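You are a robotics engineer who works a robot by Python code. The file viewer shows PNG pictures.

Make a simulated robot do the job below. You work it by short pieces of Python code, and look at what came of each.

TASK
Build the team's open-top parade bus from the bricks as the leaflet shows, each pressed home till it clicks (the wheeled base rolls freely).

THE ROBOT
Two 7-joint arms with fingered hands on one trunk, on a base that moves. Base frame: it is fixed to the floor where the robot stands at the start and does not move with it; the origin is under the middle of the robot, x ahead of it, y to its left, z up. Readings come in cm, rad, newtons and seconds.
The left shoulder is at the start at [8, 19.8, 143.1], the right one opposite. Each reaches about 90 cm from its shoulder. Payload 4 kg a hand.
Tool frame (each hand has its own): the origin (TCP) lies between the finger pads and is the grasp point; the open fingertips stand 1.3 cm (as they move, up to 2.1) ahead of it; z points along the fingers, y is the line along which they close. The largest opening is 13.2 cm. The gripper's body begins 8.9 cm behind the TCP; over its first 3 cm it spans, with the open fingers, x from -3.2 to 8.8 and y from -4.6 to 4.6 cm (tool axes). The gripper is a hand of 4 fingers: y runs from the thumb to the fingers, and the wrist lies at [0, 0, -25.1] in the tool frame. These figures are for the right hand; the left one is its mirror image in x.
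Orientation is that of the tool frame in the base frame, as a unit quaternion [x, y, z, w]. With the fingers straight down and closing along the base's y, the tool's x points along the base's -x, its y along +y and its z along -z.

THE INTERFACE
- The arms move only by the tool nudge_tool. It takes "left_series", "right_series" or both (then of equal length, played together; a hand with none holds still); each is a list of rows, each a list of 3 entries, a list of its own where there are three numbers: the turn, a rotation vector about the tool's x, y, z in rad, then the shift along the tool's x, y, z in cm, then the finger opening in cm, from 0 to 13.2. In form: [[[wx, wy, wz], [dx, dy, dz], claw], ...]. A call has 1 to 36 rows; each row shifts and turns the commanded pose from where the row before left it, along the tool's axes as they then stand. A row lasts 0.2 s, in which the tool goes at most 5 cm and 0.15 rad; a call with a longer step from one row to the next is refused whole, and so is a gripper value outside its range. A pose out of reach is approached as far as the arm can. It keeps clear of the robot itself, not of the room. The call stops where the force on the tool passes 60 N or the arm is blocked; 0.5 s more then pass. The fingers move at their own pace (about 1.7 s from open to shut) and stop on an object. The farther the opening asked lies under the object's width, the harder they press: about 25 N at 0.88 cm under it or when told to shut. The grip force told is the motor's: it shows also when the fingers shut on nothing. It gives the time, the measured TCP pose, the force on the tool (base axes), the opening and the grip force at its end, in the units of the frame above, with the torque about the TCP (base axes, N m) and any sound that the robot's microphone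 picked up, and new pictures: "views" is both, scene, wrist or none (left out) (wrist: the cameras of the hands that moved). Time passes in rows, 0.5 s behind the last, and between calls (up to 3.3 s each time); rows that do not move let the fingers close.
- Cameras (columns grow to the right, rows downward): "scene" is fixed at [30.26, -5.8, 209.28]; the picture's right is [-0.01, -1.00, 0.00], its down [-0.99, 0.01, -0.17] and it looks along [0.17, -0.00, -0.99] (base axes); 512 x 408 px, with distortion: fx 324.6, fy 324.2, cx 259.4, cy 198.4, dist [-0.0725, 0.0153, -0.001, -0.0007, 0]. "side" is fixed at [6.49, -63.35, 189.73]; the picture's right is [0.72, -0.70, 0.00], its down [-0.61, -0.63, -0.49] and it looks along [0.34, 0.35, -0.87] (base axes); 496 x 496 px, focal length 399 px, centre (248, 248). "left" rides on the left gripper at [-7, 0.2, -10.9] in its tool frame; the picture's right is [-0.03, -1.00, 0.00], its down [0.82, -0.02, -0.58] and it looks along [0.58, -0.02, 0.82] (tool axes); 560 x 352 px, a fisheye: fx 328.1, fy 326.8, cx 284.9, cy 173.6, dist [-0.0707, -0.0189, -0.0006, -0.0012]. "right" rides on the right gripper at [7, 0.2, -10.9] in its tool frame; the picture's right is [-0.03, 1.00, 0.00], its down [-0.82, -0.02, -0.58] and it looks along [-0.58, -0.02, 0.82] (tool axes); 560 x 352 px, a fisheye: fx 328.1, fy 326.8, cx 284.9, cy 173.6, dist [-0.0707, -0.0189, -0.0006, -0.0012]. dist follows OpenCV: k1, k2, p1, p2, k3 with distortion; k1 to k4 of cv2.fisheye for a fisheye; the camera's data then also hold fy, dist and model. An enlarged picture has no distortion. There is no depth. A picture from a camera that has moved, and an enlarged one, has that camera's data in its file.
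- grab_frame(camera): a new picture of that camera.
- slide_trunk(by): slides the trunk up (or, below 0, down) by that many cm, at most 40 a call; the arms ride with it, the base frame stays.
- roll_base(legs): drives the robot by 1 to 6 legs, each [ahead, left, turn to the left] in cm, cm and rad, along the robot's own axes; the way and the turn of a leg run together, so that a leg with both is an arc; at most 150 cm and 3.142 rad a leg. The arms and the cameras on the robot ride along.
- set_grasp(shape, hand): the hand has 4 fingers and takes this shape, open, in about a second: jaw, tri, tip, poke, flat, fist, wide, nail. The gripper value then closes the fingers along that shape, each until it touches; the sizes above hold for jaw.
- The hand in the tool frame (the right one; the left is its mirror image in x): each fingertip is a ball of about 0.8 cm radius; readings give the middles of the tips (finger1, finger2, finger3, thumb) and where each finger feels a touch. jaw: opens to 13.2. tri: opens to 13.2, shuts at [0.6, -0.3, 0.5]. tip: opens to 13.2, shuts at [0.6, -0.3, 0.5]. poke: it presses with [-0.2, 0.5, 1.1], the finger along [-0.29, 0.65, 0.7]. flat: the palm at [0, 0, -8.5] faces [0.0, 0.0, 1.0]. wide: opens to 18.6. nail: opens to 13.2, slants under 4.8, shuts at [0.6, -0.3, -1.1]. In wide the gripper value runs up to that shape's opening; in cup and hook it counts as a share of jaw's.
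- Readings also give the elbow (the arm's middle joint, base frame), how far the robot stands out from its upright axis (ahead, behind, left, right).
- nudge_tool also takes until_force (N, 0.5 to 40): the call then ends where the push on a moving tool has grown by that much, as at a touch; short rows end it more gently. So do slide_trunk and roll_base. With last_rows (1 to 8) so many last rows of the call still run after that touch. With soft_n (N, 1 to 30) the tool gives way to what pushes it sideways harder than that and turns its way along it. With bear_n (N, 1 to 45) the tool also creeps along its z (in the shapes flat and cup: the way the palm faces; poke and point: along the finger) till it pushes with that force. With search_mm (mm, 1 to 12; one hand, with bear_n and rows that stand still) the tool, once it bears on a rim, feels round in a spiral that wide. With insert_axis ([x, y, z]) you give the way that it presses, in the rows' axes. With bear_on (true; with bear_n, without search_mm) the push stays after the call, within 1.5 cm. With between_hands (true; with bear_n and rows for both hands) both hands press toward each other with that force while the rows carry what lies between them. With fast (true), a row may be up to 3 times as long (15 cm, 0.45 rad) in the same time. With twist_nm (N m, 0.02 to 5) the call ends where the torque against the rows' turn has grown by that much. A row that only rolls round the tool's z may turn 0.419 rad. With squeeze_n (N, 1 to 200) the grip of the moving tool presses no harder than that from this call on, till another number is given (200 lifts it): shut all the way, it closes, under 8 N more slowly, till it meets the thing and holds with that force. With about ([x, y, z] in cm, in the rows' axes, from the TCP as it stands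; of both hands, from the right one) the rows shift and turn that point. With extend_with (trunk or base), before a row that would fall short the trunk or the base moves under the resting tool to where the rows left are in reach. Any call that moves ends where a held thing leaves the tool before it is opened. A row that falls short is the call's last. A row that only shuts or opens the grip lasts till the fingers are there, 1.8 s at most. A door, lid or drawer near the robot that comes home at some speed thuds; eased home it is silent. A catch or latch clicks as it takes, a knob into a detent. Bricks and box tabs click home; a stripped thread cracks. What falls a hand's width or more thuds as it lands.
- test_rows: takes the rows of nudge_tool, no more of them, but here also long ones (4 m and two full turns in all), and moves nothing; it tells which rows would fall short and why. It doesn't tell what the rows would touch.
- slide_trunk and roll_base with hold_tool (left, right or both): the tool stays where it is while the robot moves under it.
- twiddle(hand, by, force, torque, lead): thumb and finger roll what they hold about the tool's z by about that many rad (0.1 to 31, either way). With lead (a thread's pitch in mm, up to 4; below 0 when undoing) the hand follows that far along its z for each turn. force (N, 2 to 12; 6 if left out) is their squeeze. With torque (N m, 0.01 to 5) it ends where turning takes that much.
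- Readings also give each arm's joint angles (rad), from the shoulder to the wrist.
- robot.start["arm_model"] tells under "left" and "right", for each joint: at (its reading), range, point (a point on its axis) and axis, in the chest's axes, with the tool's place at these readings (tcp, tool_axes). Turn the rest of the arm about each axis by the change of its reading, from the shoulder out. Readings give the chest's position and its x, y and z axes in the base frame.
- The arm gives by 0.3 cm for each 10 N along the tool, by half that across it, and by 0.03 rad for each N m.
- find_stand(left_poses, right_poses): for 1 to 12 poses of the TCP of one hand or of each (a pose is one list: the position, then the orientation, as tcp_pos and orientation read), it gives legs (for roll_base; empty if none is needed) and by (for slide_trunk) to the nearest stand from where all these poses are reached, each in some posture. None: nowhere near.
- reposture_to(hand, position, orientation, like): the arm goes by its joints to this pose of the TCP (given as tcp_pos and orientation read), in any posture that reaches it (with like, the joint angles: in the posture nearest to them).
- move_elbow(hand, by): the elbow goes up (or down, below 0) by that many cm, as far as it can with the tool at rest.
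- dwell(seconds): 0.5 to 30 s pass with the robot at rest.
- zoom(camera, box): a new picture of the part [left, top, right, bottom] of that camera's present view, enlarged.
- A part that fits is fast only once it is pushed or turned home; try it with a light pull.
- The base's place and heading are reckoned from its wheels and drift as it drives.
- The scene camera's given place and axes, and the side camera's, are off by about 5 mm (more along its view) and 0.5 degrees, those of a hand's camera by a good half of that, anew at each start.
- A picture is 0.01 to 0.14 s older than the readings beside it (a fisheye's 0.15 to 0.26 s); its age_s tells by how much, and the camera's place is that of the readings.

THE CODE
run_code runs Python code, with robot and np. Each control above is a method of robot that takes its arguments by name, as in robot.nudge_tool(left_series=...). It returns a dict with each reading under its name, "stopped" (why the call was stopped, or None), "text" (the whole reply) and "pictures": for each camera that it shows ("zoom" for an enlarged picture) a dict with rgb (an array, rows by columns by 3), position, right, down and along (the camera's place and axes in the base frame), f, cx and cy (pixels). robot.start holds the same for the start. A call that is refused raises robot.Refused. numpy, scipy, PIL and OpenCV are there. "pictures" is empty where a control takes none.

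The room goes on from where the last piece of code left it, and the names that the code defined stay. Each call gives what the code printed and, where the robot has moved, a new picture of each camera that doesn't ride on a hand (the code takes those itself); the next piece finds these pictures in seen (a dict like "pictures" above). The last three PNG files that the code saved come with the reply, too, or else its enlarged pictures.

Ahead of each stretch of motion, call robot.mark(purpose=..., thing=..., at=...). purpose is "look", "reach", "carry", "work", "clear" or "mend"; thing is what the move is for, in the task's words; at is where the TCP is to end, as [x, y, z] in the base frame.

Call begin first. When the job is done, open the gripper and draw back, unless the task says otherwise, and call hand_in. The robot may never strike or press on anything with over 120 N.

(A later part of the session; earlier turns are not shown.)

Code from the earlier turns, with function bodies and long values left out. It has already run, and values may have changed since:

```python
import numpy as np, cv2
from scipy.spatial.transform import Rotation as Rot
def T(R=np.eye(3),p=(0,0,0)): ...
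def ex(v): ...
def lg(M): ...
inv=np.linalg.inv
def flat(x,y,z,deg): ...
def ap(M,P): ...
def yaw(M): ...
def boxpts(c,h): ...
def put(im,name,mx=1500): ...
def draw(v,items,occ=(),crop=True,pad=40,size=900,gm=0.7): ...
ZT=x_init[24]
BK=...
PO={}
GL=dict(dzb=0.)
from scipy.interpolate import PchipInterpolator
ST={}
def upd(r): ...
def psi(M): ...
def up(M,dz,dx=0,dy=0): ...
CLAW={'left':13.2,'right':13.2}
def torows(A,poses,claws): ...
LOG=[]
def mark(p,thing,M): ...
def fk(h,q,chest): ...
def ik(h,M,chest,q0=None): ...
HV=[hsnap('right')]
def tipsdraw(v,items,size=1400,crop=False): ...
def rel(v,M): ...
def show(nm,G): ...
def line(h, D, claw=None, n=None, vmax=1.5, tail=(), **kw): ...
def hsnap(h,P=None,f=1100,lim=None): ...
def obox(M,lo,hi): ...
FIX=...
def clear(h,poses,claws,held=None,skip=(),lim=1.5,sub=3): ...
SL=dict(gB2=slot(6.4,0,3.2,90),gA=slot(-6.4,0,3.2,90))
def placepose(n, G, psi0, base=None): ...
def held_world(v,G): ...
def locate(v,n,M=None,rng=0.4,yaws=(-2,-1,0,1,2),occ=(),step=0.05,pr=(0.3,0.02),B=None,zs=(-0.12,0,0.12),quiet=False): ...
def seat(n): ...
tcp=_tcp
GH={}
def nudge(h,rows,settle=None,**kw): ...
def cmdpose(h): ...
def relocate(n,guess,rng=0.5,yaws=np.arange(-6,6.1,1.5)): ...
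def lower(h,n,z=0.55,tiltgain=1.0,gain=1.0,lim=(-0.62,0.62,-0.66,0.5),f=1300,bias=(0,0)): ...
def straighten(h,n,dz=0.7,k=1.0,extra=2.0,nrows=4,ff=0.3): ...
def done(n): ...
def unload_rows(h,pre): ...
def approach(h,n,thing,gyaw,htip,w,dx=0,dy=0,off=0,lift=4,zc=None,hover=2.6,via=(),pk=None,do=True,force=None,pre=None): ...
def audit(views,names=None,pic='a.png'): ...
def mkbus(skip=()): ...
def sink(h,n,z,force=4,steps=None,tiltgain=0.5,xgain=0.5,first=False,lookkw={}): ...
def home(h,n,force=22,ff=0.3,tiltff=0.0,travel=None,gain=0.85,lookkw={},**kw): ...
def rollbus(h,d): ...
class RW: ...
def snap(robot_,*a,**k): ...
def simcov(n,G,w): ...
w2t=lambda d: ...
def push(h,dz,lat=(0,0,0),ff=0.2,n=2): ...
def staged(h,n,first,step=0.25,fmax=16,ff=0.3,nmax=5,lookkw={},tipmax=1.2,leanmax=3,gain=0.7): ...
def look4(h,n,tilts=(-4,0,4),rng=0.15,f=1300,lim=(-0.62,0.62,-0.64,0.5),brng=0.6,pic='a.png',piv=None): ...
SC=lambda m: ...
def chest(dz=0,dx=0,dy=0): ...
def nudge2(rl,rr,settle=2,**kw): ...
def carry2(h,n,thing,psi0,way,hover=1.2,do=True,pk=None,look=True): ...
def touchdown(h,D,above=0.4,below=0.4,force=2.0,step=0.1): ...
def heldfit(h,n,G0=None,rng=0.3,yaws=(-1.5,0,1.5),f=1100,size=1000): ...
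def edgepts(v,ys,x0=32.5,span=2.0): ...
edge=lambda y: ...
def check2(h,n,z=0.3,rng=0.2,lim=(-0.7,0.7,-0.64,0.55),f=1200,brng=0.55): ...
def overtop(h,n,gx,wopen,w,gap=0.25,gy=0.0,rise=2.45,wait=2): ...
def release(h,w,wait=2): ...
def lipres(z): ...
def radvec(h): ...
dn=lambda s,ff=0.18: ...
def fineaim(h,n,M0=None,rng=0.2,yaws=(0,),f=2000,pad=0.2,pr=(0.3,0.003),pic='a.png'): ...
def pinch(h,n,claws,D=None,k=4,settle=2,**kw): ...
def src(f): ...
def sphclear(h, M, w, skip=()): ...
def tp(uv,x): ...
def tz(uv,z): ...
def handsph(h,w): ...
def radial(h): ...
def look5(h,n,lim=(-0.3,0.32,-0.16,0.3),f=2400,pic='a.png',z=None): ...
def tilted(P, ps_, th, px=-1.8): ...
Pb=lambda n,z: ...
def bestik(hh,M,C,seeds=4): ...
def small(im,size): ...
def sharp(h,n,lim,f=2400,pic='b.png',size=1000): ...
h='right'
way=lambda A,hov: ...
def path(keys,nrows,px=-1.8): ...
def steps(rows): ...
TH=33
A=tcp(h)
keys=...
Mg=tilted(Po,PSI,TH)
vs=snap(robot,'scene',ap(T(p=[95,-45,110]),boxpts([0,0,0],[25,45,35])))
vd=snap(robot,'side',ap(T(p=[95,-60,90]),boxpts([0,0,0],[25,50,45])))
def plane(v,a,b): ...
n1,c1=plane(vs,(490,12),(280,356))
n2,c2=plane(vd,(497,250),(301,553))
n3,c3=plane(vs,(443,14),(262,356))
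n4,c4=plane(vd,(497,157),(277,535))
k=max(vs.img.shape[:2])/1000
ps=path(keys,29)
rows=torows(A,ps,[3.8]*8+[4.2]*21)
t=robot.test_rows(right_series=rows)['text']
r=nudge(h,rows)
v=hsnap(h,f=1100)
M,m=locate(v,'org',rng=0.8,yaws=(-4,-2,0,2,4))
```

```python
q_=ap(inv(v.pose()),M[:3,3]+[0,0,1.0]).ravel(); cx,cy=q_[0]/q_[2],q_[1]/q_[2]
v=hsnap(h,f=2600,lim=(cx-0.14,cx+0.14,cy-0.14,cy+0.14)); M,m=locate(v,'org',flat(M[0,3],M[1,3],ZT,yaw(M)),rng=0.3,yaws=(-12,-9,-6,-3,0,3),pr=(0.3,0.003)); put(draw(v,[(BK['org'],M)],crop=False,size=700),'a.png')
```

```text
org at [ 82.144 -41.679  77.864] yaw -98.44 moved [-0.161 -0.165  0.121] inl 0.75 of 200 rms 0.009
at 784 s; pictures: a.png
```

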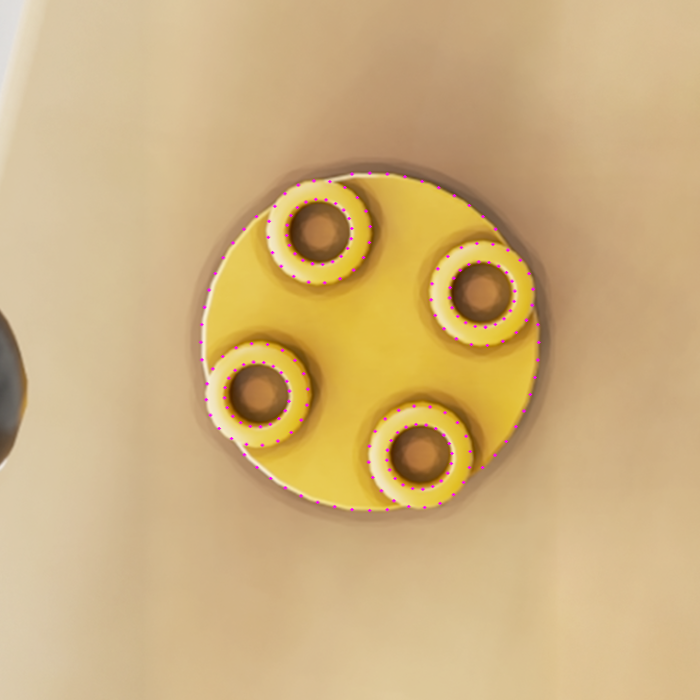

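```python
PO['org']=flat(M[0,3],M[1,3],ZT,yaw(M)); Po=PO['org'][:3,3]+[0,0,1.7]; PSI=90.0
Mg=tilted(Po,PSI,TH)
for dz in (-11,-12.5):
    q,e=ik(h,Mg,chest(dz),ST['right_joint angles']); print(dz,q.round(2),round(e,3),fk(h,q,chest(dz))[1][3:6].round(1))
print('left after',clear('left',[up(tcp('left'),-12.5)],[6],lim=4))
mark('reach','orange round brick',Mg)
r=robot.slide_trunk(by=-12.5,hold_tool='right'); upd(r); LOG.append(r['text']); print(r['stopped'],r['right_tcp_pos'],r['left_tcp_pos'],r['chest position'],r['right_joint angles'],r['right_elbow'])
A=tcp(h); P0=ap(A,[-1.8,0,0.4]); ps=path([(0,P0,psi(A),TH),(0.6,Po+[0,0,5.2],PSI+3,TH),(1,Po+[0,0,3.0],PSI,TH)],7); rows=torows(A,ps,[4.2]*7); print(steps(rows),clear(h,ps+[Mg],[4.2]*8,skip=('org',),lim=2))
t=robot.test_rows(right_series=rows+torows(ps[-1],[Mg],[4.2]))['text']; print(t[:200])
```

```text
-11 [ 0.03  0.81  0.29  0.3   2.05  1.68 -0.44] 0.0 [[ 52.8 -28.3 110.8]
 [ 61.7 -28.6 105.5]
 [ 82.1 -29.3 101.8]]
-12.5 [ 0.03  0.76  0.38  0.3   2.03  1.73 -0.49] 0.0 [[ 52.4 -28.3 109.4]
 [ 61.6 -28.6 104.6]
 [ 82.1 -29.3 101.8]]
left after {}
None [82.24, -42.92, 90.33] [52.14, 9.85, 98.39] [16.22, -7.86, 134.25] [0.035, 0.487, 0.632, 0.442, 2.063, 1.7, -0.742] [48.82, -28.47, 115.27]
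(np.float64(0.06361701400963322), np.float64(1.3237859870150253)) {'leaf foot': (1.52, 7, 13), 'leaflet': (3.11, 0, 47)}
right hand would fall short: row 6, 8 (row 6: the arm is stretched; short by 0.5 cm and 0.017 rad; the last pose is in reach with the trunk moved by -5.0 cm; with extend_with the robot looks for a pla
at 787 s; pictures: scene, side
```

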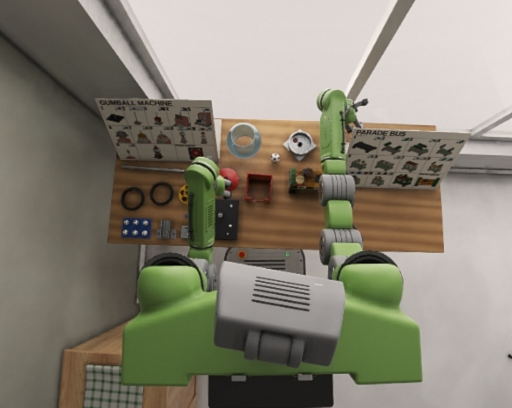

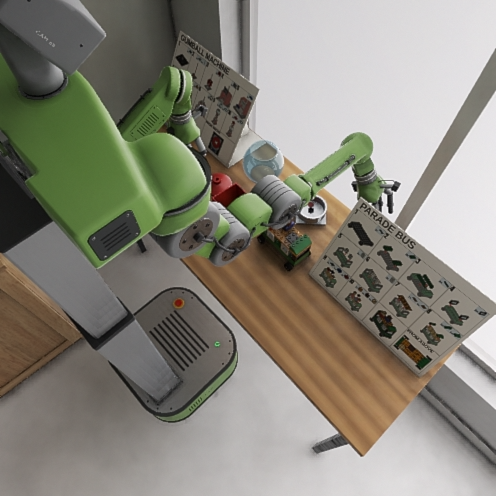

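```python
print(LOG[-1])
```

```text
t: 787.0
left_tcp_pos: [52.14, 9.85, 98.39]
left_orientation: [-0.002, 1.0, 0.003, 0.0]
left_contact_force: [-0.3, -0.4, -0.4]
left_torque: [-0.01, 0.0, 0.02]
left_gripper_width: 5.95
left_grasp_force: 0.0
left_shape: jaw
left_fingertips: [[-1.89, 3.77, 0.46], [1.86, 3.77, 0.51], [1.79, -3.8, 0.52], [-1.82, -3.77, 0.52]]
left_joint angles: [-0.077, -0.948, 1.571, 1.421, 1.909, 2.786, -2.717]
left_elbow: [23.17, 11.92, 112.82]
right_tcp_pos: [82.24, -42.92, 90.33]
right_orientation: [0.754, -0.592, 0.222, 0.177]
right_contact_force: [0.9, 0.3, -0.1]
right_torque: [0.0, 0.03, 0.03]
right_gripper_width: 4.23
right_grasp_force: 0.0
right_shape: jaw
right_fingertips: [[1.79, 2.95, 0.47], [-1.86, 2.92, 0.54], [-1.85, -2.84, 0.47], [1.78, -2.88, 0.5]]
right_joint angles: [0.035, 0.487, 0.632, 0.442, 2.063, 1.7, -0.742]
right_elbow: [48.82, -28.47, 115.27]
right hand out of reach, approached as far as the arm can: row 1
trunk travel left (down, up): [-75.3, 8.7]
robot x, y, heading: [16.12, -7.8, 0.0]
stands out: [72.9, 27.5, 27.5, 38.7]
chest position: [16.22, -7.86, 134.25]
chest axes: [[1.0, -0.0002, -0.0022], [0.0002, 1.0, 0.0001], [0.0022, -0.0002, 1.0]]
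stops so far: 1
at 787 s; pictures: none, as the robot has not moved
```

```python
mark('reach','orange round brick',Mg)
print(clear(h,[tcp(h),up(tcp(h),-6.5)],[4.2]*2,lim=2))
r=robot.slide_trunk(by=-6.5); upd(r); LOG.append(r['text']); print(r['stopped'],r['right_tcp_pos'],r['left_tcp_pos'],r['chest position'],r['right_joint angles'],r['right_elbow'])
A=tcp(h); P0=ap(A,[-1.8,0,0.4]); print(P0-Po); ps=path([(0,P0,psi(A),TH),(1,Po+[0,0,2.4],PSI,TH)],5); rows=torows(A,ps,[4.2]*5); print(steps(rows),clear(h,ps+[Mg],[4.2]*6,skip=('org',),lim=2))
t=robot.test_rows(right_series=rows+torows(ps[-1],[Mg],[4.2]))['text']; print(t[:200])
if t.startswith('every row'):
    r=nudge(h,rows); print(r['stopped'],ST['right_joint angles'],ST['chest position'])
    v=hsnap(h,f=1100); M,m=locate(v,'org',rng=0.5,yaws=(-2,0,2),pr=(0.3,0.003)); HV.append(v); put(tipsdraw(v,[(BK['org'],M)],size=1100),'a.png'); show('G',rel(v,M))
```

```text
{'org^': (1.7, 1, 0), 'org': (1.94, 1, 0), 'leaflet': (2.77, 0, 47)}
None [82.38, -42.8, 83.71] [52.04, 9.84, 91.94] [16.26, -7.81, 128.08] [0.035, 0.492, 0.611, 0.457, 2.063, 1.7, -0.742] [48.59, -28.56, 108.96]
[-0.068  0.135  2.951]
(np.float64(0.05755844556950847), np.float64(0.1529553724462878)) {'leaf foot': (1.52, 5, 13), 'leaflet': (3.66, 0, 52)}
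every row is in reach
right fingertips at the last pose, as now bent (base frame): [[79.2, -44.7, 81.4], [79.2, -41.7, 79.4], [85.0, -41.7, 79.4], [85.0, -44.7, 81.4]]
t 789.8 right [ 82.05 -43.07  83.29] psi 89.93 tilt [-0.06 33.28] F [0.4, 0.8, -0.6] Tq [0.0, -0.01, 0.04] w 4.23 g 0.0  
    left_mean force: [-0.02, 0.1, 0.07] | right_mean force: [0.14, 0.81, -0.47] | right joints allow a turn about the tool's z of: [3.491, -2.618] | stops so far: 1
None [0.03, 0.74, 0.379, 0.335, 2.018, 1.754, -0.499] [16.29, -7.8, 128.08]
org at [ 82.037 -41.619  77.902] yaw -98.26 moved [-0.107  0.061  0.158] inl 0.75 of 207 rms 0.008
G [-4.108 -0.124  3.671] yaw 170.34 tilt [-5.09 32.59]
at 790 s; pictures: scene, side, a.png
```

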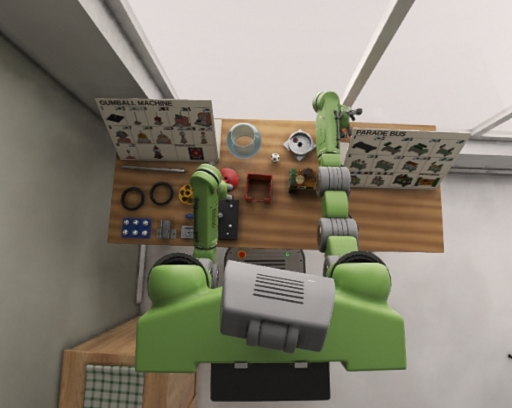

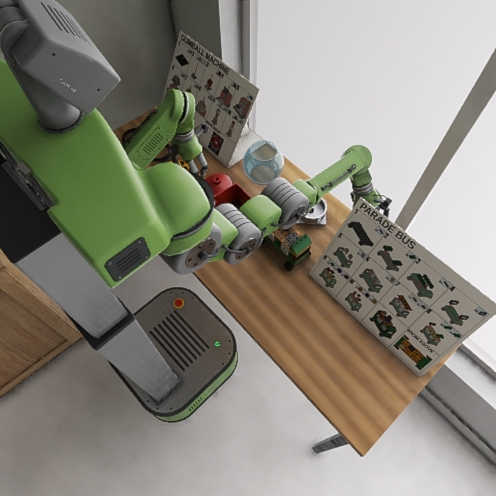

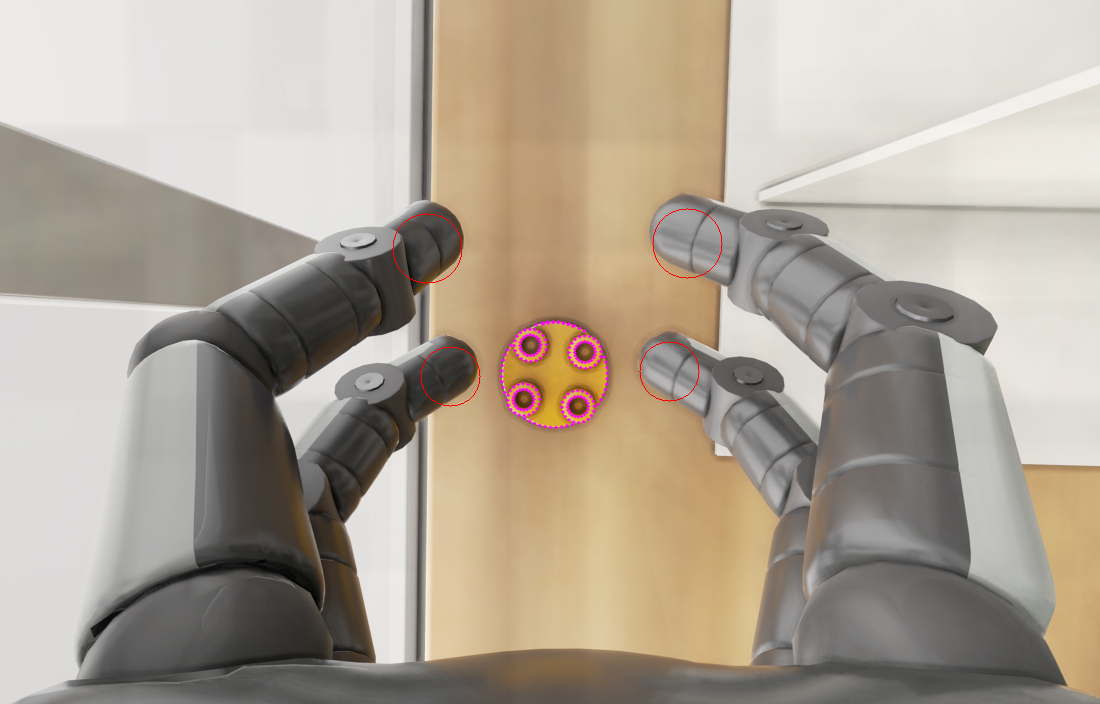

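```python
def orgaim(pic='b.png'):
    global M
    v0=HV[-1]; v=hsnap(h,f=2000,lim=(-0.22,0.22,-0.2,0.24)); M,m=locate(v,'org',flat(M[0,3],M[1,3],M[2,3],yaw(M)),rng=0.3,yaws=(-1,0,1),pr=(0.3,0.003),zs=(-0.12,0,0.12))
    G=rel(v,M); Q=ap(G,[0,0,1.7]); d=Q-np.array([-1.65,0,0.67]); print('axis point',Q,'to go (tool)',d,'(world)',tcp(h)[:3,:3]@d); put(tipsdraw(v,[(BK['org'],M)],size=700),pic); return d,G
d,G=orgaim()
k=5; u=np.arange(1,k+1)/k; s=u*u*(3-2*u); rows=torows(np.eye(4),[T(p=d*a) for a in s],[4.2]*k)
t=robot.test_rows(right_series=rows)['text']; assert t.startswith('every row'),t
mark('reach','orange round brick',tcp(h)@T(p=d)); r=nudge(h,rows); print(r['stopped'],ST['right_joint angles'],ST['chest position'])
d,G=orgaim('a.png')
```

```text
org at [ 82.032 -41.616  77.904] yaw -98.17 moved [-0.005  0.003  0.003] inl 0.75 of 207 rms 0.008
axis point [-3.183 -0.119  2.242] to go (tool) [-1.533 -0.119  1.572] (world) [ 0.117  0.419 -2.156]
t 791.3 right [ 82.24 -42.61  81.01] psi 90.03 tilt [-0.09 32.95] F [-0.3, -0.4, -0.1] Tq [0.03, -0.01, -0.03] w 4.23 g 0.1  
    left_mean force: [0.5, 0.03, 0.24] | right_mean force: [0.02, 0.1, 0.19] | right joints allow a turn about the tool's z of: [3.491, -2.618] | stops so far: 1
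None [0.023, 0.845, 0.215, 0.311, 2.051, 1.663, -0.408] [16.29, -7.8, 128.08]
org at [ 82.097 -41.548  77.941] yaw -98.02 moved [0.065 0.068 0.037] inl 0.74 of 200 rms 0.009
axis point [-1.76   0.194  0.618] to go (tool) [-0.11   0.194 -0.052] (world) [-0.194  0.121 -0.016]
at 791 s; pictures: scene, side, b.png, a.png
```

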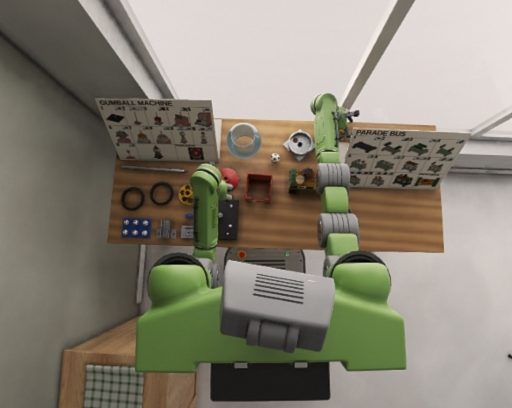

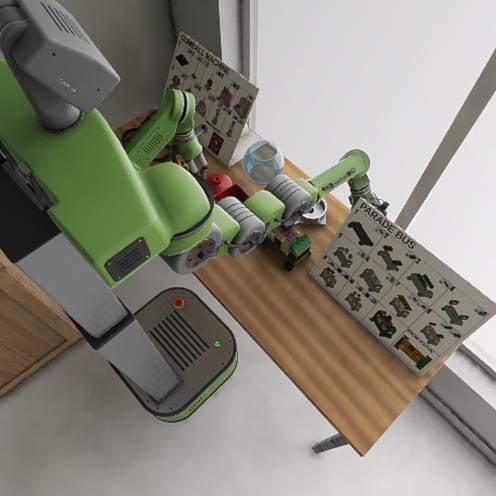

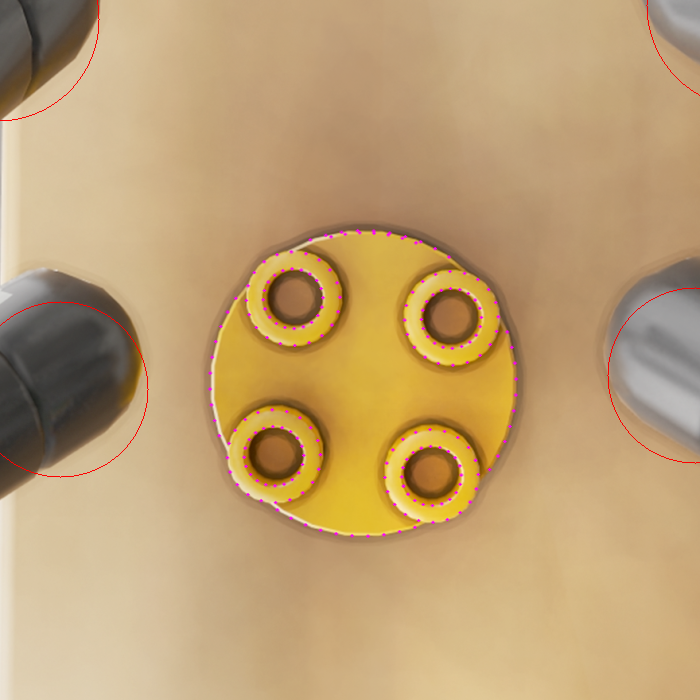

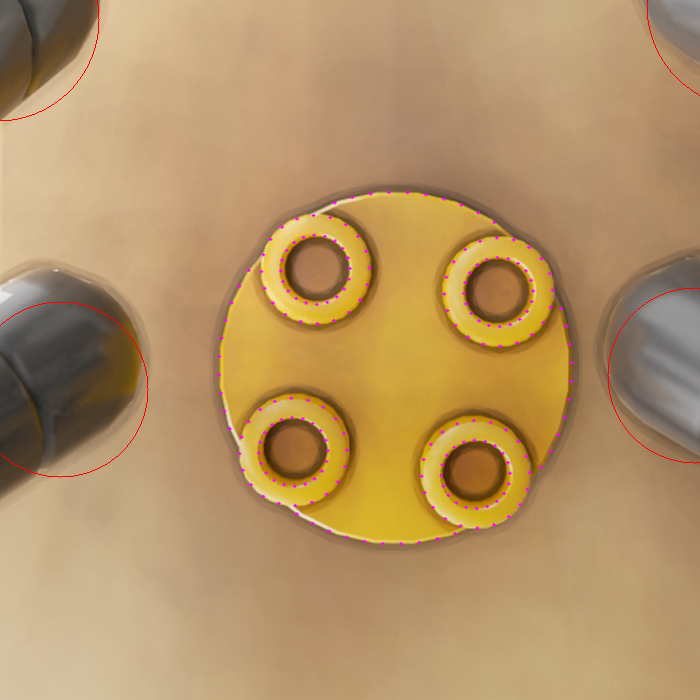

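```python
dd=d*0.9+tcp(h)[:3,:3].T@np.array([0,0,-0.1])
r=nudge(h,[[[0,0,0],[float(x) for x in dd],3.8]],settle=2); d,G=orgaim('b.png')
if abs((tcp(h)[:3,:3]@d)[1])<0.12:
    r=nudge(h,[[[0,0,0],[0,0,0],c] for c in (3.2,2.6,2.0,1.2)],settle=3); print(r['right_fingertips'],r.get('right_touch'))
    v,Mh=heldfit(h,'org',G,rng=0.3,yaws=(-6,-3,0,3,6),f=1600); print('axis point',ap(GH['org'],[0,0,1.6]),'world tilt',np.degrees(lg(inv(PO['org'])@Mh)[3:]))
```

```text
t 792.4 right [ 82.03 -42.52  80.81] psi 90.03 tilt [-0.09 32.95] F [0.3, 0.0, -0.5] Tq [0.0, -0.02, 0.01] w 3.72 g 0.1  
    left_mean force: [-0.19, -0.12, 0.06] | right_mean force: [-0.24, 0.15, -0.13] | right joints allow a turn about the tool's z of: [3.491, -2.618] | stops so far: 1
org at [ 81.96  -41.515  77.821] yaw -97.82 moved [-0.137  0.033 -0.12 ] inl 0.74 of 200 rms 0.009
axis point [-1.522  0.002  0.535] to go (tool) [ 0.128  0.002 -0.135] (world) [-0.002 -0.034  0.183]
t 799.7 right [ 82.03 -42.52  80.81] psi 90.03 tilt [-0.09 32.95] F [1.2, 0.2, -0.1] Tq [-0.02, 0.0, 0.0] w 2.29 g 25.1  
    left_mean force: [0.02, -0.09, -0.01] | right_mean force: [0.08, 0.03, -0.09] | right_touch: [-, [-1.77, 1.57, 0.37], [-1.92, -1.59, 0.43], -] | right joints allow a turn about the tool's z of: [3.491, -2.618] | stops so far: 1
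[[1.76, 0.3, -0.25], [-1.75, 1.98, 0.4], [-1.81, -2.12, 0.41], [1.8, -0.83, -0.01]] [None, [-1.77, 1.57, 0.37], [-1.92, -1.59, 0.43], None]
org at [ 81.937 -41.478  77.885] yaw -96.86 moved [-0.025  0.046  0.074] inl 0.72 of 172 rms 0.009
held [-2.45   0.023  1.871] yaw 172.02 tilt [-4.56 32.56]
axis point [-1.582  0.013  0.527] world tilt [-0.43  -0.387  1.579]
at 806 s; pictures: scene, side, b.png, a.png
```

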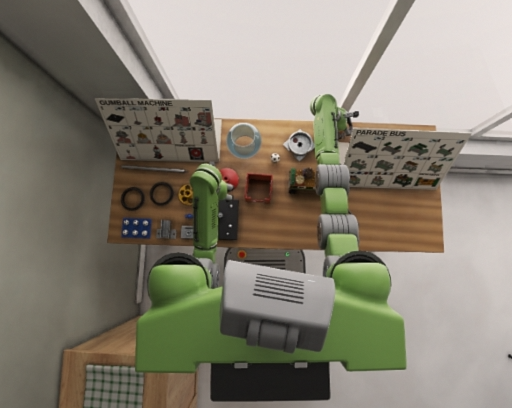

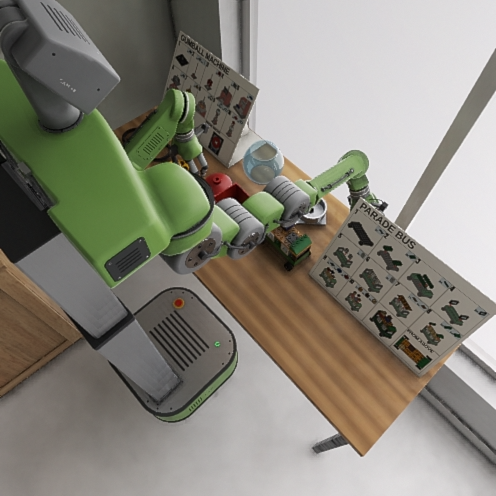

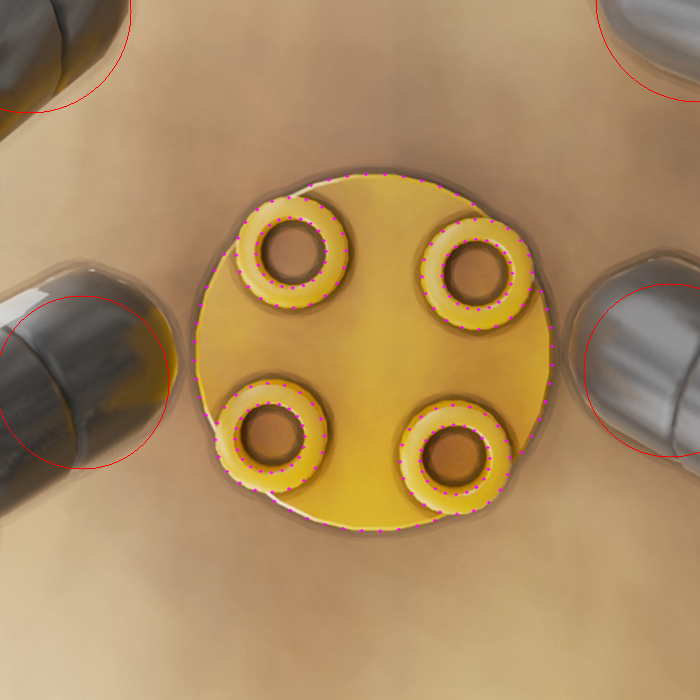

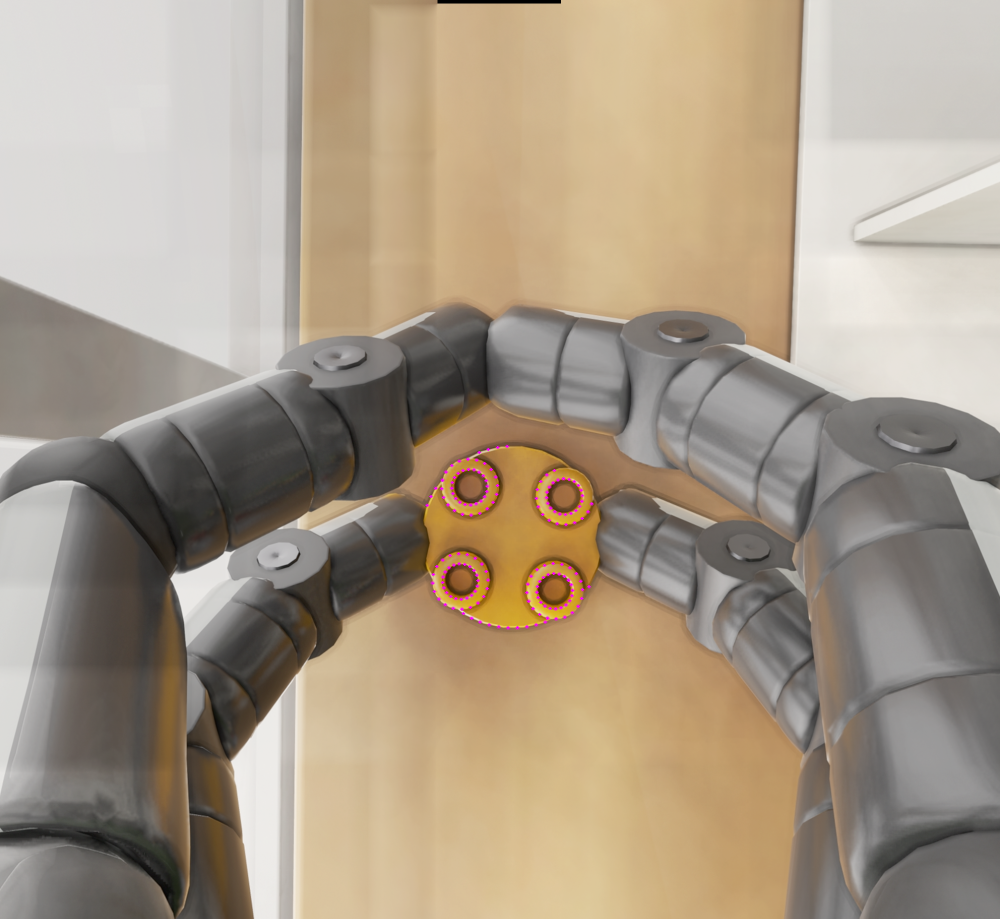

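```python
print(clear(h,[tcp(h),up(tcp(h),10)],[2.5]*2,skip=('org',),lim=2))
mark('carry','orange round brick',up(tcp(h),10))
r=robot.slide_trunk(by=10.0); upd(r); LOG.append(r['text']); print(r['stopped'],r['right_tcp_pos'],r['left_tcp_pos'],r['chest position'],r['right_grasp_force'],r['right_gripper_width'])
v,Mh=heldfit(h,'org',rng=0.15,yaws=(-2,0,2),f=1600,size=600); print('axis point',ap(GH['org'],[0,0,1.6]),'world tilt',np.degrees(lg(inv(PO['org'])@Mh)[3:]))
G=GH['org']; tg=placepose('org',G,93); print(SL['org'],psi(tg),ap(tg,[0,0,-25.1]))
A=tcp(h); hov=T(p=[0,0.4,2.0])@tg; Pp=lambda M_:ap(M_,[-1.8,0,0.4]); P0=Pp(A); P1=Pp(hov); print(P0,P1)
def path2(A,B,keys,nrows):
    s=[k[0] for k in keys]; f=PchipInterpolator(s,np.array([k[1] for k in keys],float)); w=Rot.from_matrix(B[:3,:3]@A[:3,:3].T).as_rotvec()
    u=np.arange(1,nrows+1)/nrows; a=0.2; vm=1/(1-a); e=np.where(u<a,vm*u*u/(2*a),np.where(u>1-a,1-vm*(1-u)**2/(2*a),vm*(u-a/2)))
    out=[]
    for x in e:
        R=Rot.from_rotvec(w*min(1,x/0.9)).as_matrix()@A[:3,:3]; out.append(T(R,f(x)-R@[-1.8,0,0.4]))
    return out
keys=[(0,P0),(0.2,[81,-34,91.5]),(0.4,[76,-27.8,93]),(0.72,[64,-27.9,93.4]),(0.9,P1+[0.6,0.1,1.4]),(1,P1)]
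ps=path2(A,hov,keys,17); rows=torows(A,ps,[CLAW[h]]*len(ps)); print(steps(rows))
print(clear(h,ps,[2.5]*len(ps),held=(BK['org'],G),skip=('org',),lim=1.3)); print('seat',clear(h,[tg,tg],[2.5,3.6],skip=('org',),lim=1.0))
print(robot.test_rows(right_series=rows+torows(hov,[tg],[CLAW[h]]))['text'][:250])
q,e=ik(h,tg,chest(),ST['right_joint angles']); print(q.round(2),e,fk(h,q,chest())[1].round(1))
```

```text
{'leaf foot': (1.86, 0, 14)}
None [82.08, -42.41, 90.75] [52.15, 9.91, 101.9] [16.37, -7.8, 137.45] 24.7 2.29
org at [ 81.892 -41.547  87.797] yaw -96.71 moved [-0.109 -0.021 -0.089] inl 0.67 of 172 rms 0.010
held [-2.481  0.132  1.957] yaw 172.21 tilt [-6.91 31.57]
axis point [-1.63   0.049  0.605] world tilt [-2.903 -1.363  1.705]
[[ 1.    0.    0.    3.2 ]
 [ 0.    1.    0.    0.  ]
 [ 0.    0.    1.   10.24]
 [ 0.    0.    0.    1.  ]] 91.07964676081316 [ 56.919 -16.661 112.178]
[ 82.079 -41.117  89.435] [ 58.704 -28.245  91.669]
(np.float64(0.006178729141077068), np.float64(3.5121713922381557))
{'bus:brn': (0.79, 11, 56), 'bus:slope^': (0.81, 16, 68), 'bus:slope': (0.84, 16, 68), 'bus:brn^': (0.97, 11, 56)}
seat {'bus:blk^': (0.34, 0, 11), 'bus:blk': (0.57, 0, 11), 'bus:slope': (0.61, 1, 11), 'bus:brn': (0.66, 0, 4), 'bus:p46^': (0.7, 1, 11), 'bus:slope^': (0.7, 1, 33)}
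every row is in reach
right fingertips at the last pose, as now bent (base frame): [[58.4, -31.5, 92.2], [56.7, -28.9, 89.7], [60.8, -28.7, 89.9], [59.5, -31.6, 92.1]]
[-0.32 -0.48  1.01  1.23  1.72  2.31 -0.7 ] 5.129573586205805e-05 [[ 24.1 -27.4 147.5]
 [ 24.1 -27.4 137.5]
 [ 16.8 -29.9 122.6]
 [ 27.8 -26.2 109.9]
 [ 37.6 -23.  108.3]
 [ 56.9 -16.6 112.2]
 [ 57.4 -20.3 106.3]]
at 816 s; pictures: scene, side, a.png
```

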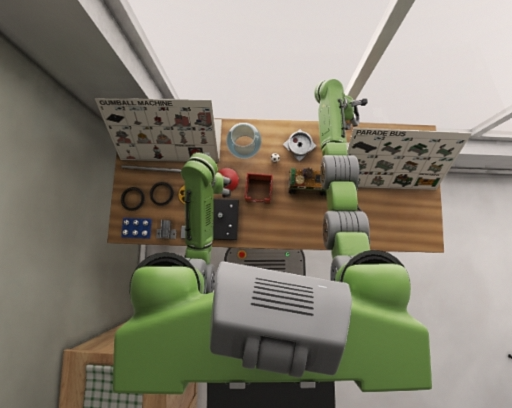

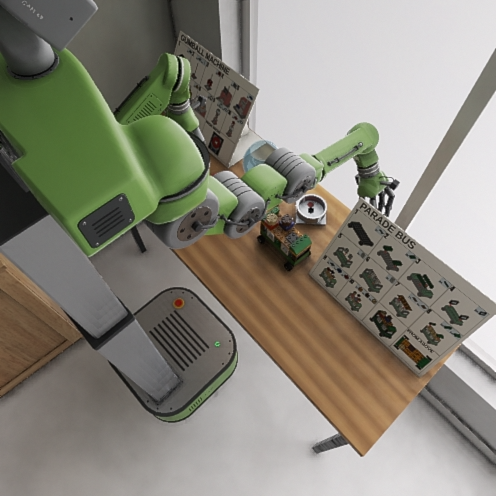

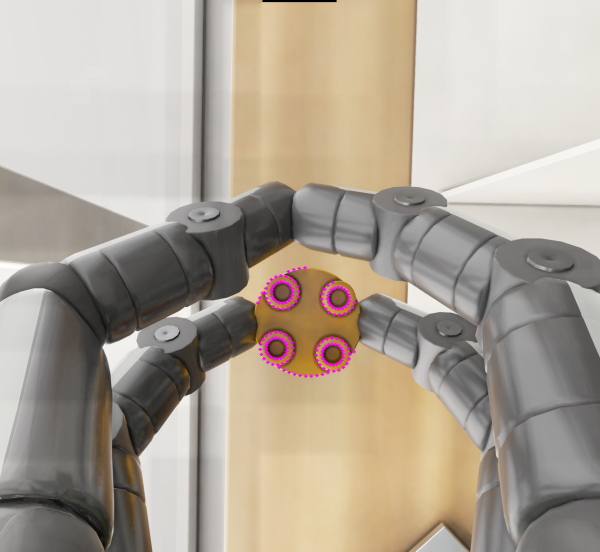

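```python
v=hsnap(h,f=2400,lim=(-0.2,0.2,-0.2,0.24)); M0=held_world(v,GH['org']); Q=ap(M0,[0,0,2.2]); M0=flat(Q[0],Q[1],Q[2]-2.2,yaw(M0))
Mh,m=locate(v,'org',M0,rng=0.1,yaws=(-1,0,1),pr=(0.3,0.002)); GH['org']=rel(v,Mh); GFIX=GH['org'].copy(); show('held',GFIX); print(ap(GFIX,[0,0,1.6]))
Mf,m=locate(v,'org',Mh,rng=0.05,yaws=(0,),pr=(0.3,0.1)); print('free tilt',np.degrees(lg(inv(Mh)@Mf)[3:]))
put(draw(v,[(BK['org'],Mh)],crop=False,size=700),'b.png')
G=GFIX; tg=placepose('org',G,93); A=tcp(h); hov=T(p=[0,0.35,1.9])@tg; P0=Pp(A); P1=Pp(hov); print(psi(tg),P1)
keys=[(0,P0),(0.2,[81,-34,91.5]),(0.4,[76,-28.2,93.2]),(0.72,[64,-28.4,93.7]),(0.9,P1+[0.5,0.0,1.5]),(1,P1)]
ps=path2(A,hov,keys,17); rows=torows(A,ps,[CLAW[h]]*len(ps)); print(steps(rows))
cc=clear(h,ps,[2.5]*len(ps),held=(BK['org'],G),skip=('org',),lim=1.3); print(cc); assert min(x[0] for x in cc.values())>0.3 and cc.get('leaflet',(9,))[0]>2.5
t=robot.test_rows(right_series=rows)['text']; assert t.startswith('every row'),t
mark('carry','orange round brick',tg); r=nudge(h,rows); print(r['stopped'],ST['right_joint angles'],ST['right_elbow'])
def look6(h,n='org',lim=(-0.5,0.5,-0.5,0.62),f=1500,brng=0.5,tp=0.003,pic='a.png'):
    v=hsnap(h,f=f,lim=lim); M0=held_world(v,GH[n])
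    Mh,m1=locate(v,n,M0,rng=0.15,step=0.05,yaws=(-1,0,1),pr=(0.3,tp))
    Mb,m2=locate(v,'bus',PO['base'],occ=[(BK[n],Mh)],rng=brng,yaws=(0,),pr=(0.3,0.004))
    E=lg(inv(Mb@SL[n])@Mh); GH[n]=rel(v,Mh); show('held',GH[n]); print('>>> in slot frame',E[:3],np.degrees(E[3:]).round(2),' bus tilt',np.degrees(lg(inv(PO['base'])@Mb)[3:5]).round(2))
    Mf,m=locate(v,n,Mh,rng=0.05,yaws=(0,),pr=(0.3,0.1),quiet=True); Ef=lg(inv(Mb@SL[n])@Mf); print('    with free tilt',Ef[:3],np.degrees(Ef[3:]).round(2),' top at',ap(inv(Mb@SL[n])@Mf,[0,0,2.2]))
    put(draw(v,[(BK[n],Mh),(BK['bus'],Mb)],crop=False,size=1100),pic); GL['look']=(v,Mh,Mb); GL['E']=E
if not r['stopped']: look6(h)
```

```text
org at [ 81.994 -41.509  87.808] yaw -96.80 moved [ 0.001  0.001 -0.025] inl 0.67 of 172 rms 0.011
held [-2.529  0.015  1.96 ] yaw 171.99 tilt [-4.22 32.87]
[-1.654  0.015  0.62 ]
org at [ 81.875 -41.535  87.838] yaw -96.75 moved [-0.119 -0.027  0.03 ] inl 0.68 of 172 rms 0.010
free tilt [-2.913 -0.983  0.026]
93.04771346603277 [ 58.675 -28.308  91.588]
(np.float64(0.004361229322416413), np.float64(3.369167987174476))
{'bus:slope': (0.73, 16, 68), 'bus:slope^': (0.73, 16, 68), 'bus:brn': (1.19, 16, 3), 'bus:brn^': (1.25, 16, 3)}
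t 826.0 right [ 58.69 -29.73  93.12] psi 93.21 tilt [-0.27 33.2 ] F [-0.1, 0.1, -0.2] Tq [-0.03, -0.02, 0.0] w 2.29 g 25.2  
    left_mean force: [-0.43, 0.55, -0.1] | right_mean force: [0.24, -0.08, -0.1] | right_touch: [-, [-1.75, 1.59, 0.32], [-1.83, -1.58, 0.41], -] | right joints allow a turn about the tool's z of: [4.189, -2.443] | stops so far: 1
None [-0.33, -0.597, 1.398, 0.873, 1.745, 2.274, -0.649] [29.14, -26.09, 114.6]
org at [ 58.581 -28.8    90.132] yaw -93.48 moved [ 0.006 -0.004  0.106] inl 0.73 of 172 rms 0.009
bus at [ 59.005 -26.031  77.908] yaw -94.09 moved [ 0.127 -0.324  0.165] inl 0.70 of 775 rms 0.009
held [-2.467  0.009  1.874] yaw 172.09 tilt [-4.18 32.87]
>>> in slot frame [-0.382 -0.227  1.977] [-0.17 -0.1   0.61]  bus tilt [-0.01 -0.12]
    with free tilt [-0.375 -0.255  1.988] [-0.89 -0.25  0.68]  top at [-0.385 -0.221  4.187]
at 830 s; pictures: scene, side, b.png, a.png
```

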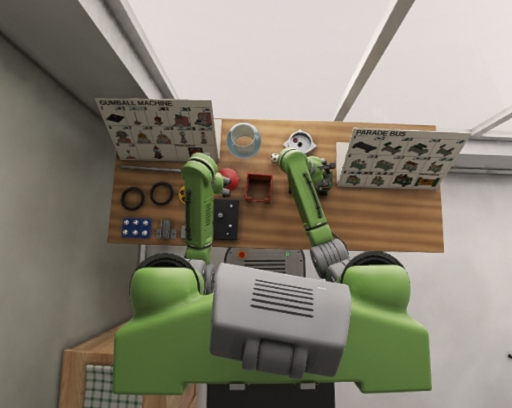

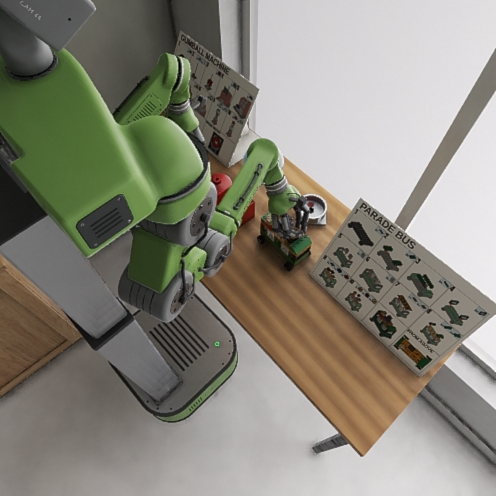

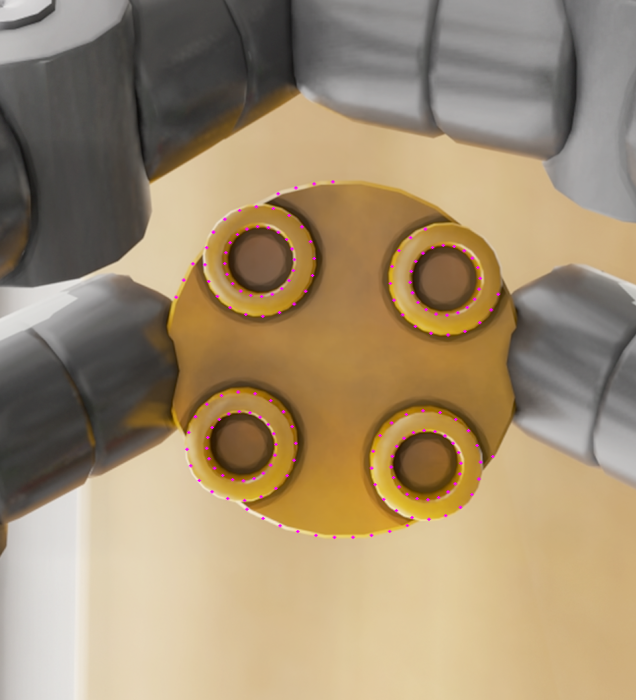

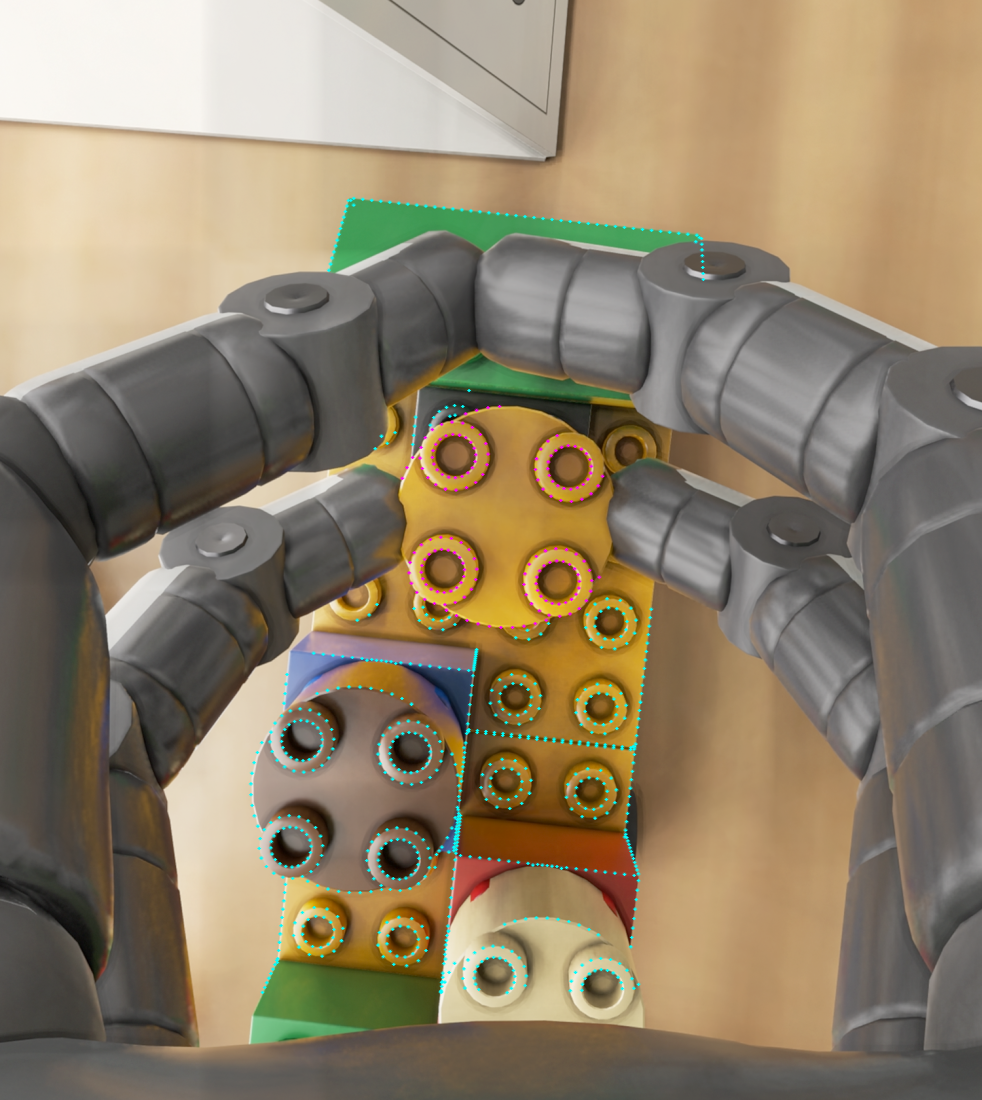

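```python
def lower6(h,n,z,bias=(0,0),gain=1.0,**kw):
    v,Mh,Mb=GL['look']; G=rel(v,Mh); Tg=rel(v,Mb@SL[n]@T(p=[bias[0],bias[1],z])); e=lg(inv(G)@Tg); e[3:5]=0; e[[0,1,5]]*=gain
    D=G@ex(e)@inv(G); print('move',lg(D)); r=line(h,D,n=4 if np.linalg.norm(e[:3])>0.4 else 1); look6(h,n,**kw)
mark('carry','orange round brick',up(tcp(h),-1.35))
lower6(h,'org',0.65,bias=(-0.1,0))
```

```text
move [-0.468 -0.183  1.279 -0.006 -0.     0.009]
t 831.5 right [ 58.83 -30.08  91.73] psi 92.44 tilt [ 0.03 33.28] F [-0.4, 0.4, -0.1] Tq [0.02, 0.03, -0.05] w 2.29 g 25.2  
    left_mean force: [-0.03, 0.32, -0.56] | right_mean force: [0.45, 0.03, 0.25] | right_touch: [-, [-1.81, 1.59, 0.41], [-1.81, -1.65, 0.37], -] | right joints allow a turn about the tool's z of: [4.189, -2.443] | stops so far: 1
org at [ 58.843 -29.02   88.849] yaw -94.01 moved [-0.001 -0.001 -0.002] inl 0.74 of 172 rms 0.009
bus at [ 59.057 -25.912  77.951] yaw -94.10 moved [ 0.18  -0.205  0.208] inl 0.66 of 722 rms 0.010
held [-2.468  0.01   1.876] yaw 172.14 tilt [-4.17 32.85]
>>> in slot frame [-0.089  0.004  0.659] [ 0.1  -0.26  0.1 ]  bus tilt [-0.02  0.02]
    with free tilt [-0.08  -0.015  0.666] [-0.37 -0.48  0.13]  top at [-0.098 -0.001  2.866]
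at 836 s; pictures: scene, side, a.png
```

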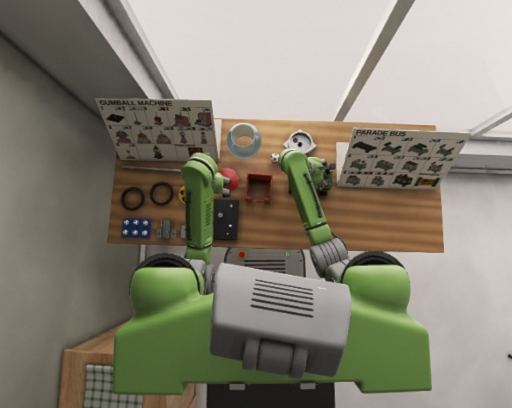

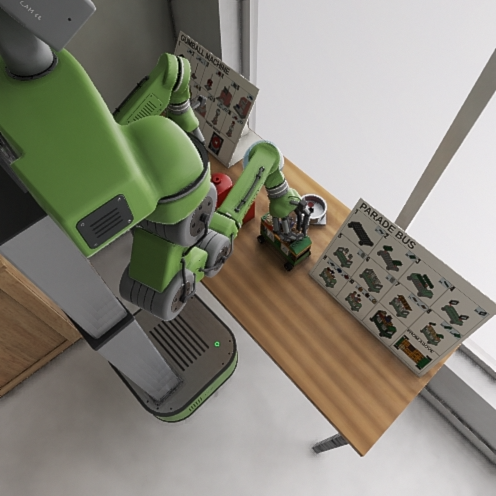

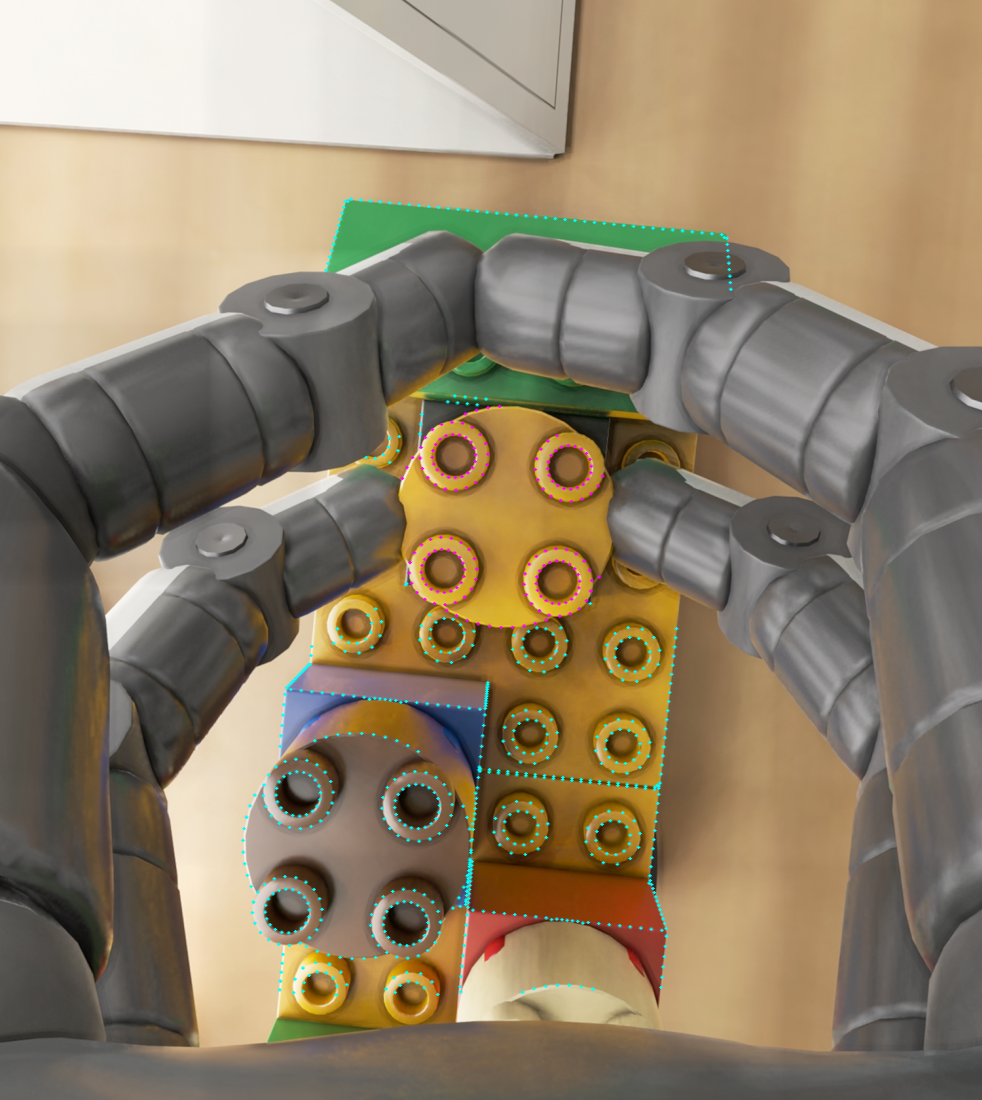

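```python
lower6(h,'org',0.53,bias=(-0.025,0))
```

```text
move [-0.019  0.013  0.143 -0.001  0.     0.001]
t 838.2 right [ 58.96 -30.15  91.69] psi 92.51 tilt [ 0.09 33.23] F [0.4, 0.3, -0.1] Tq [0.01, -0.02, 0.04] w 2.29 g 25.0  
    left_mean force: [-0.04, 0.24, -0.18] | right_mean force: [-0.14, 0.07, -0.23] | right_touch: [-, [-1.67, 1.59, 0.37], [-1.81, -1.58, 0.37], -] | right joints allow a turn about the tool's z of: [4.189, -2.443] | stops so far: 1
org at [ 58.711 -29.046  88.63 ] yaw -93.92 moved [-0.001 -0.     0.   ] inl 0.74 of 172 rms 0.009
bus at [ 58.908 -25.868  77.84 ] yaw -93.98 moved [ 0.03  -0.16   0.096] inl 0.67 of 720 rms 0.010
held [-2.467  0.011  1.876] yaw 172.16 tilt [-4.18 32.85]
>>> in slot frame [-0.008  0.015  0.547] [ 0.19 -0.22  0.06]  bus tilt [-0.05 -0.04]
    with free tilt [-0.001 -0.001  0.552] [-0.22 -0.4   0.08]  top at [-0.016  0.007  2.752]
at 842 s; pictures: scene, side, a.png
```

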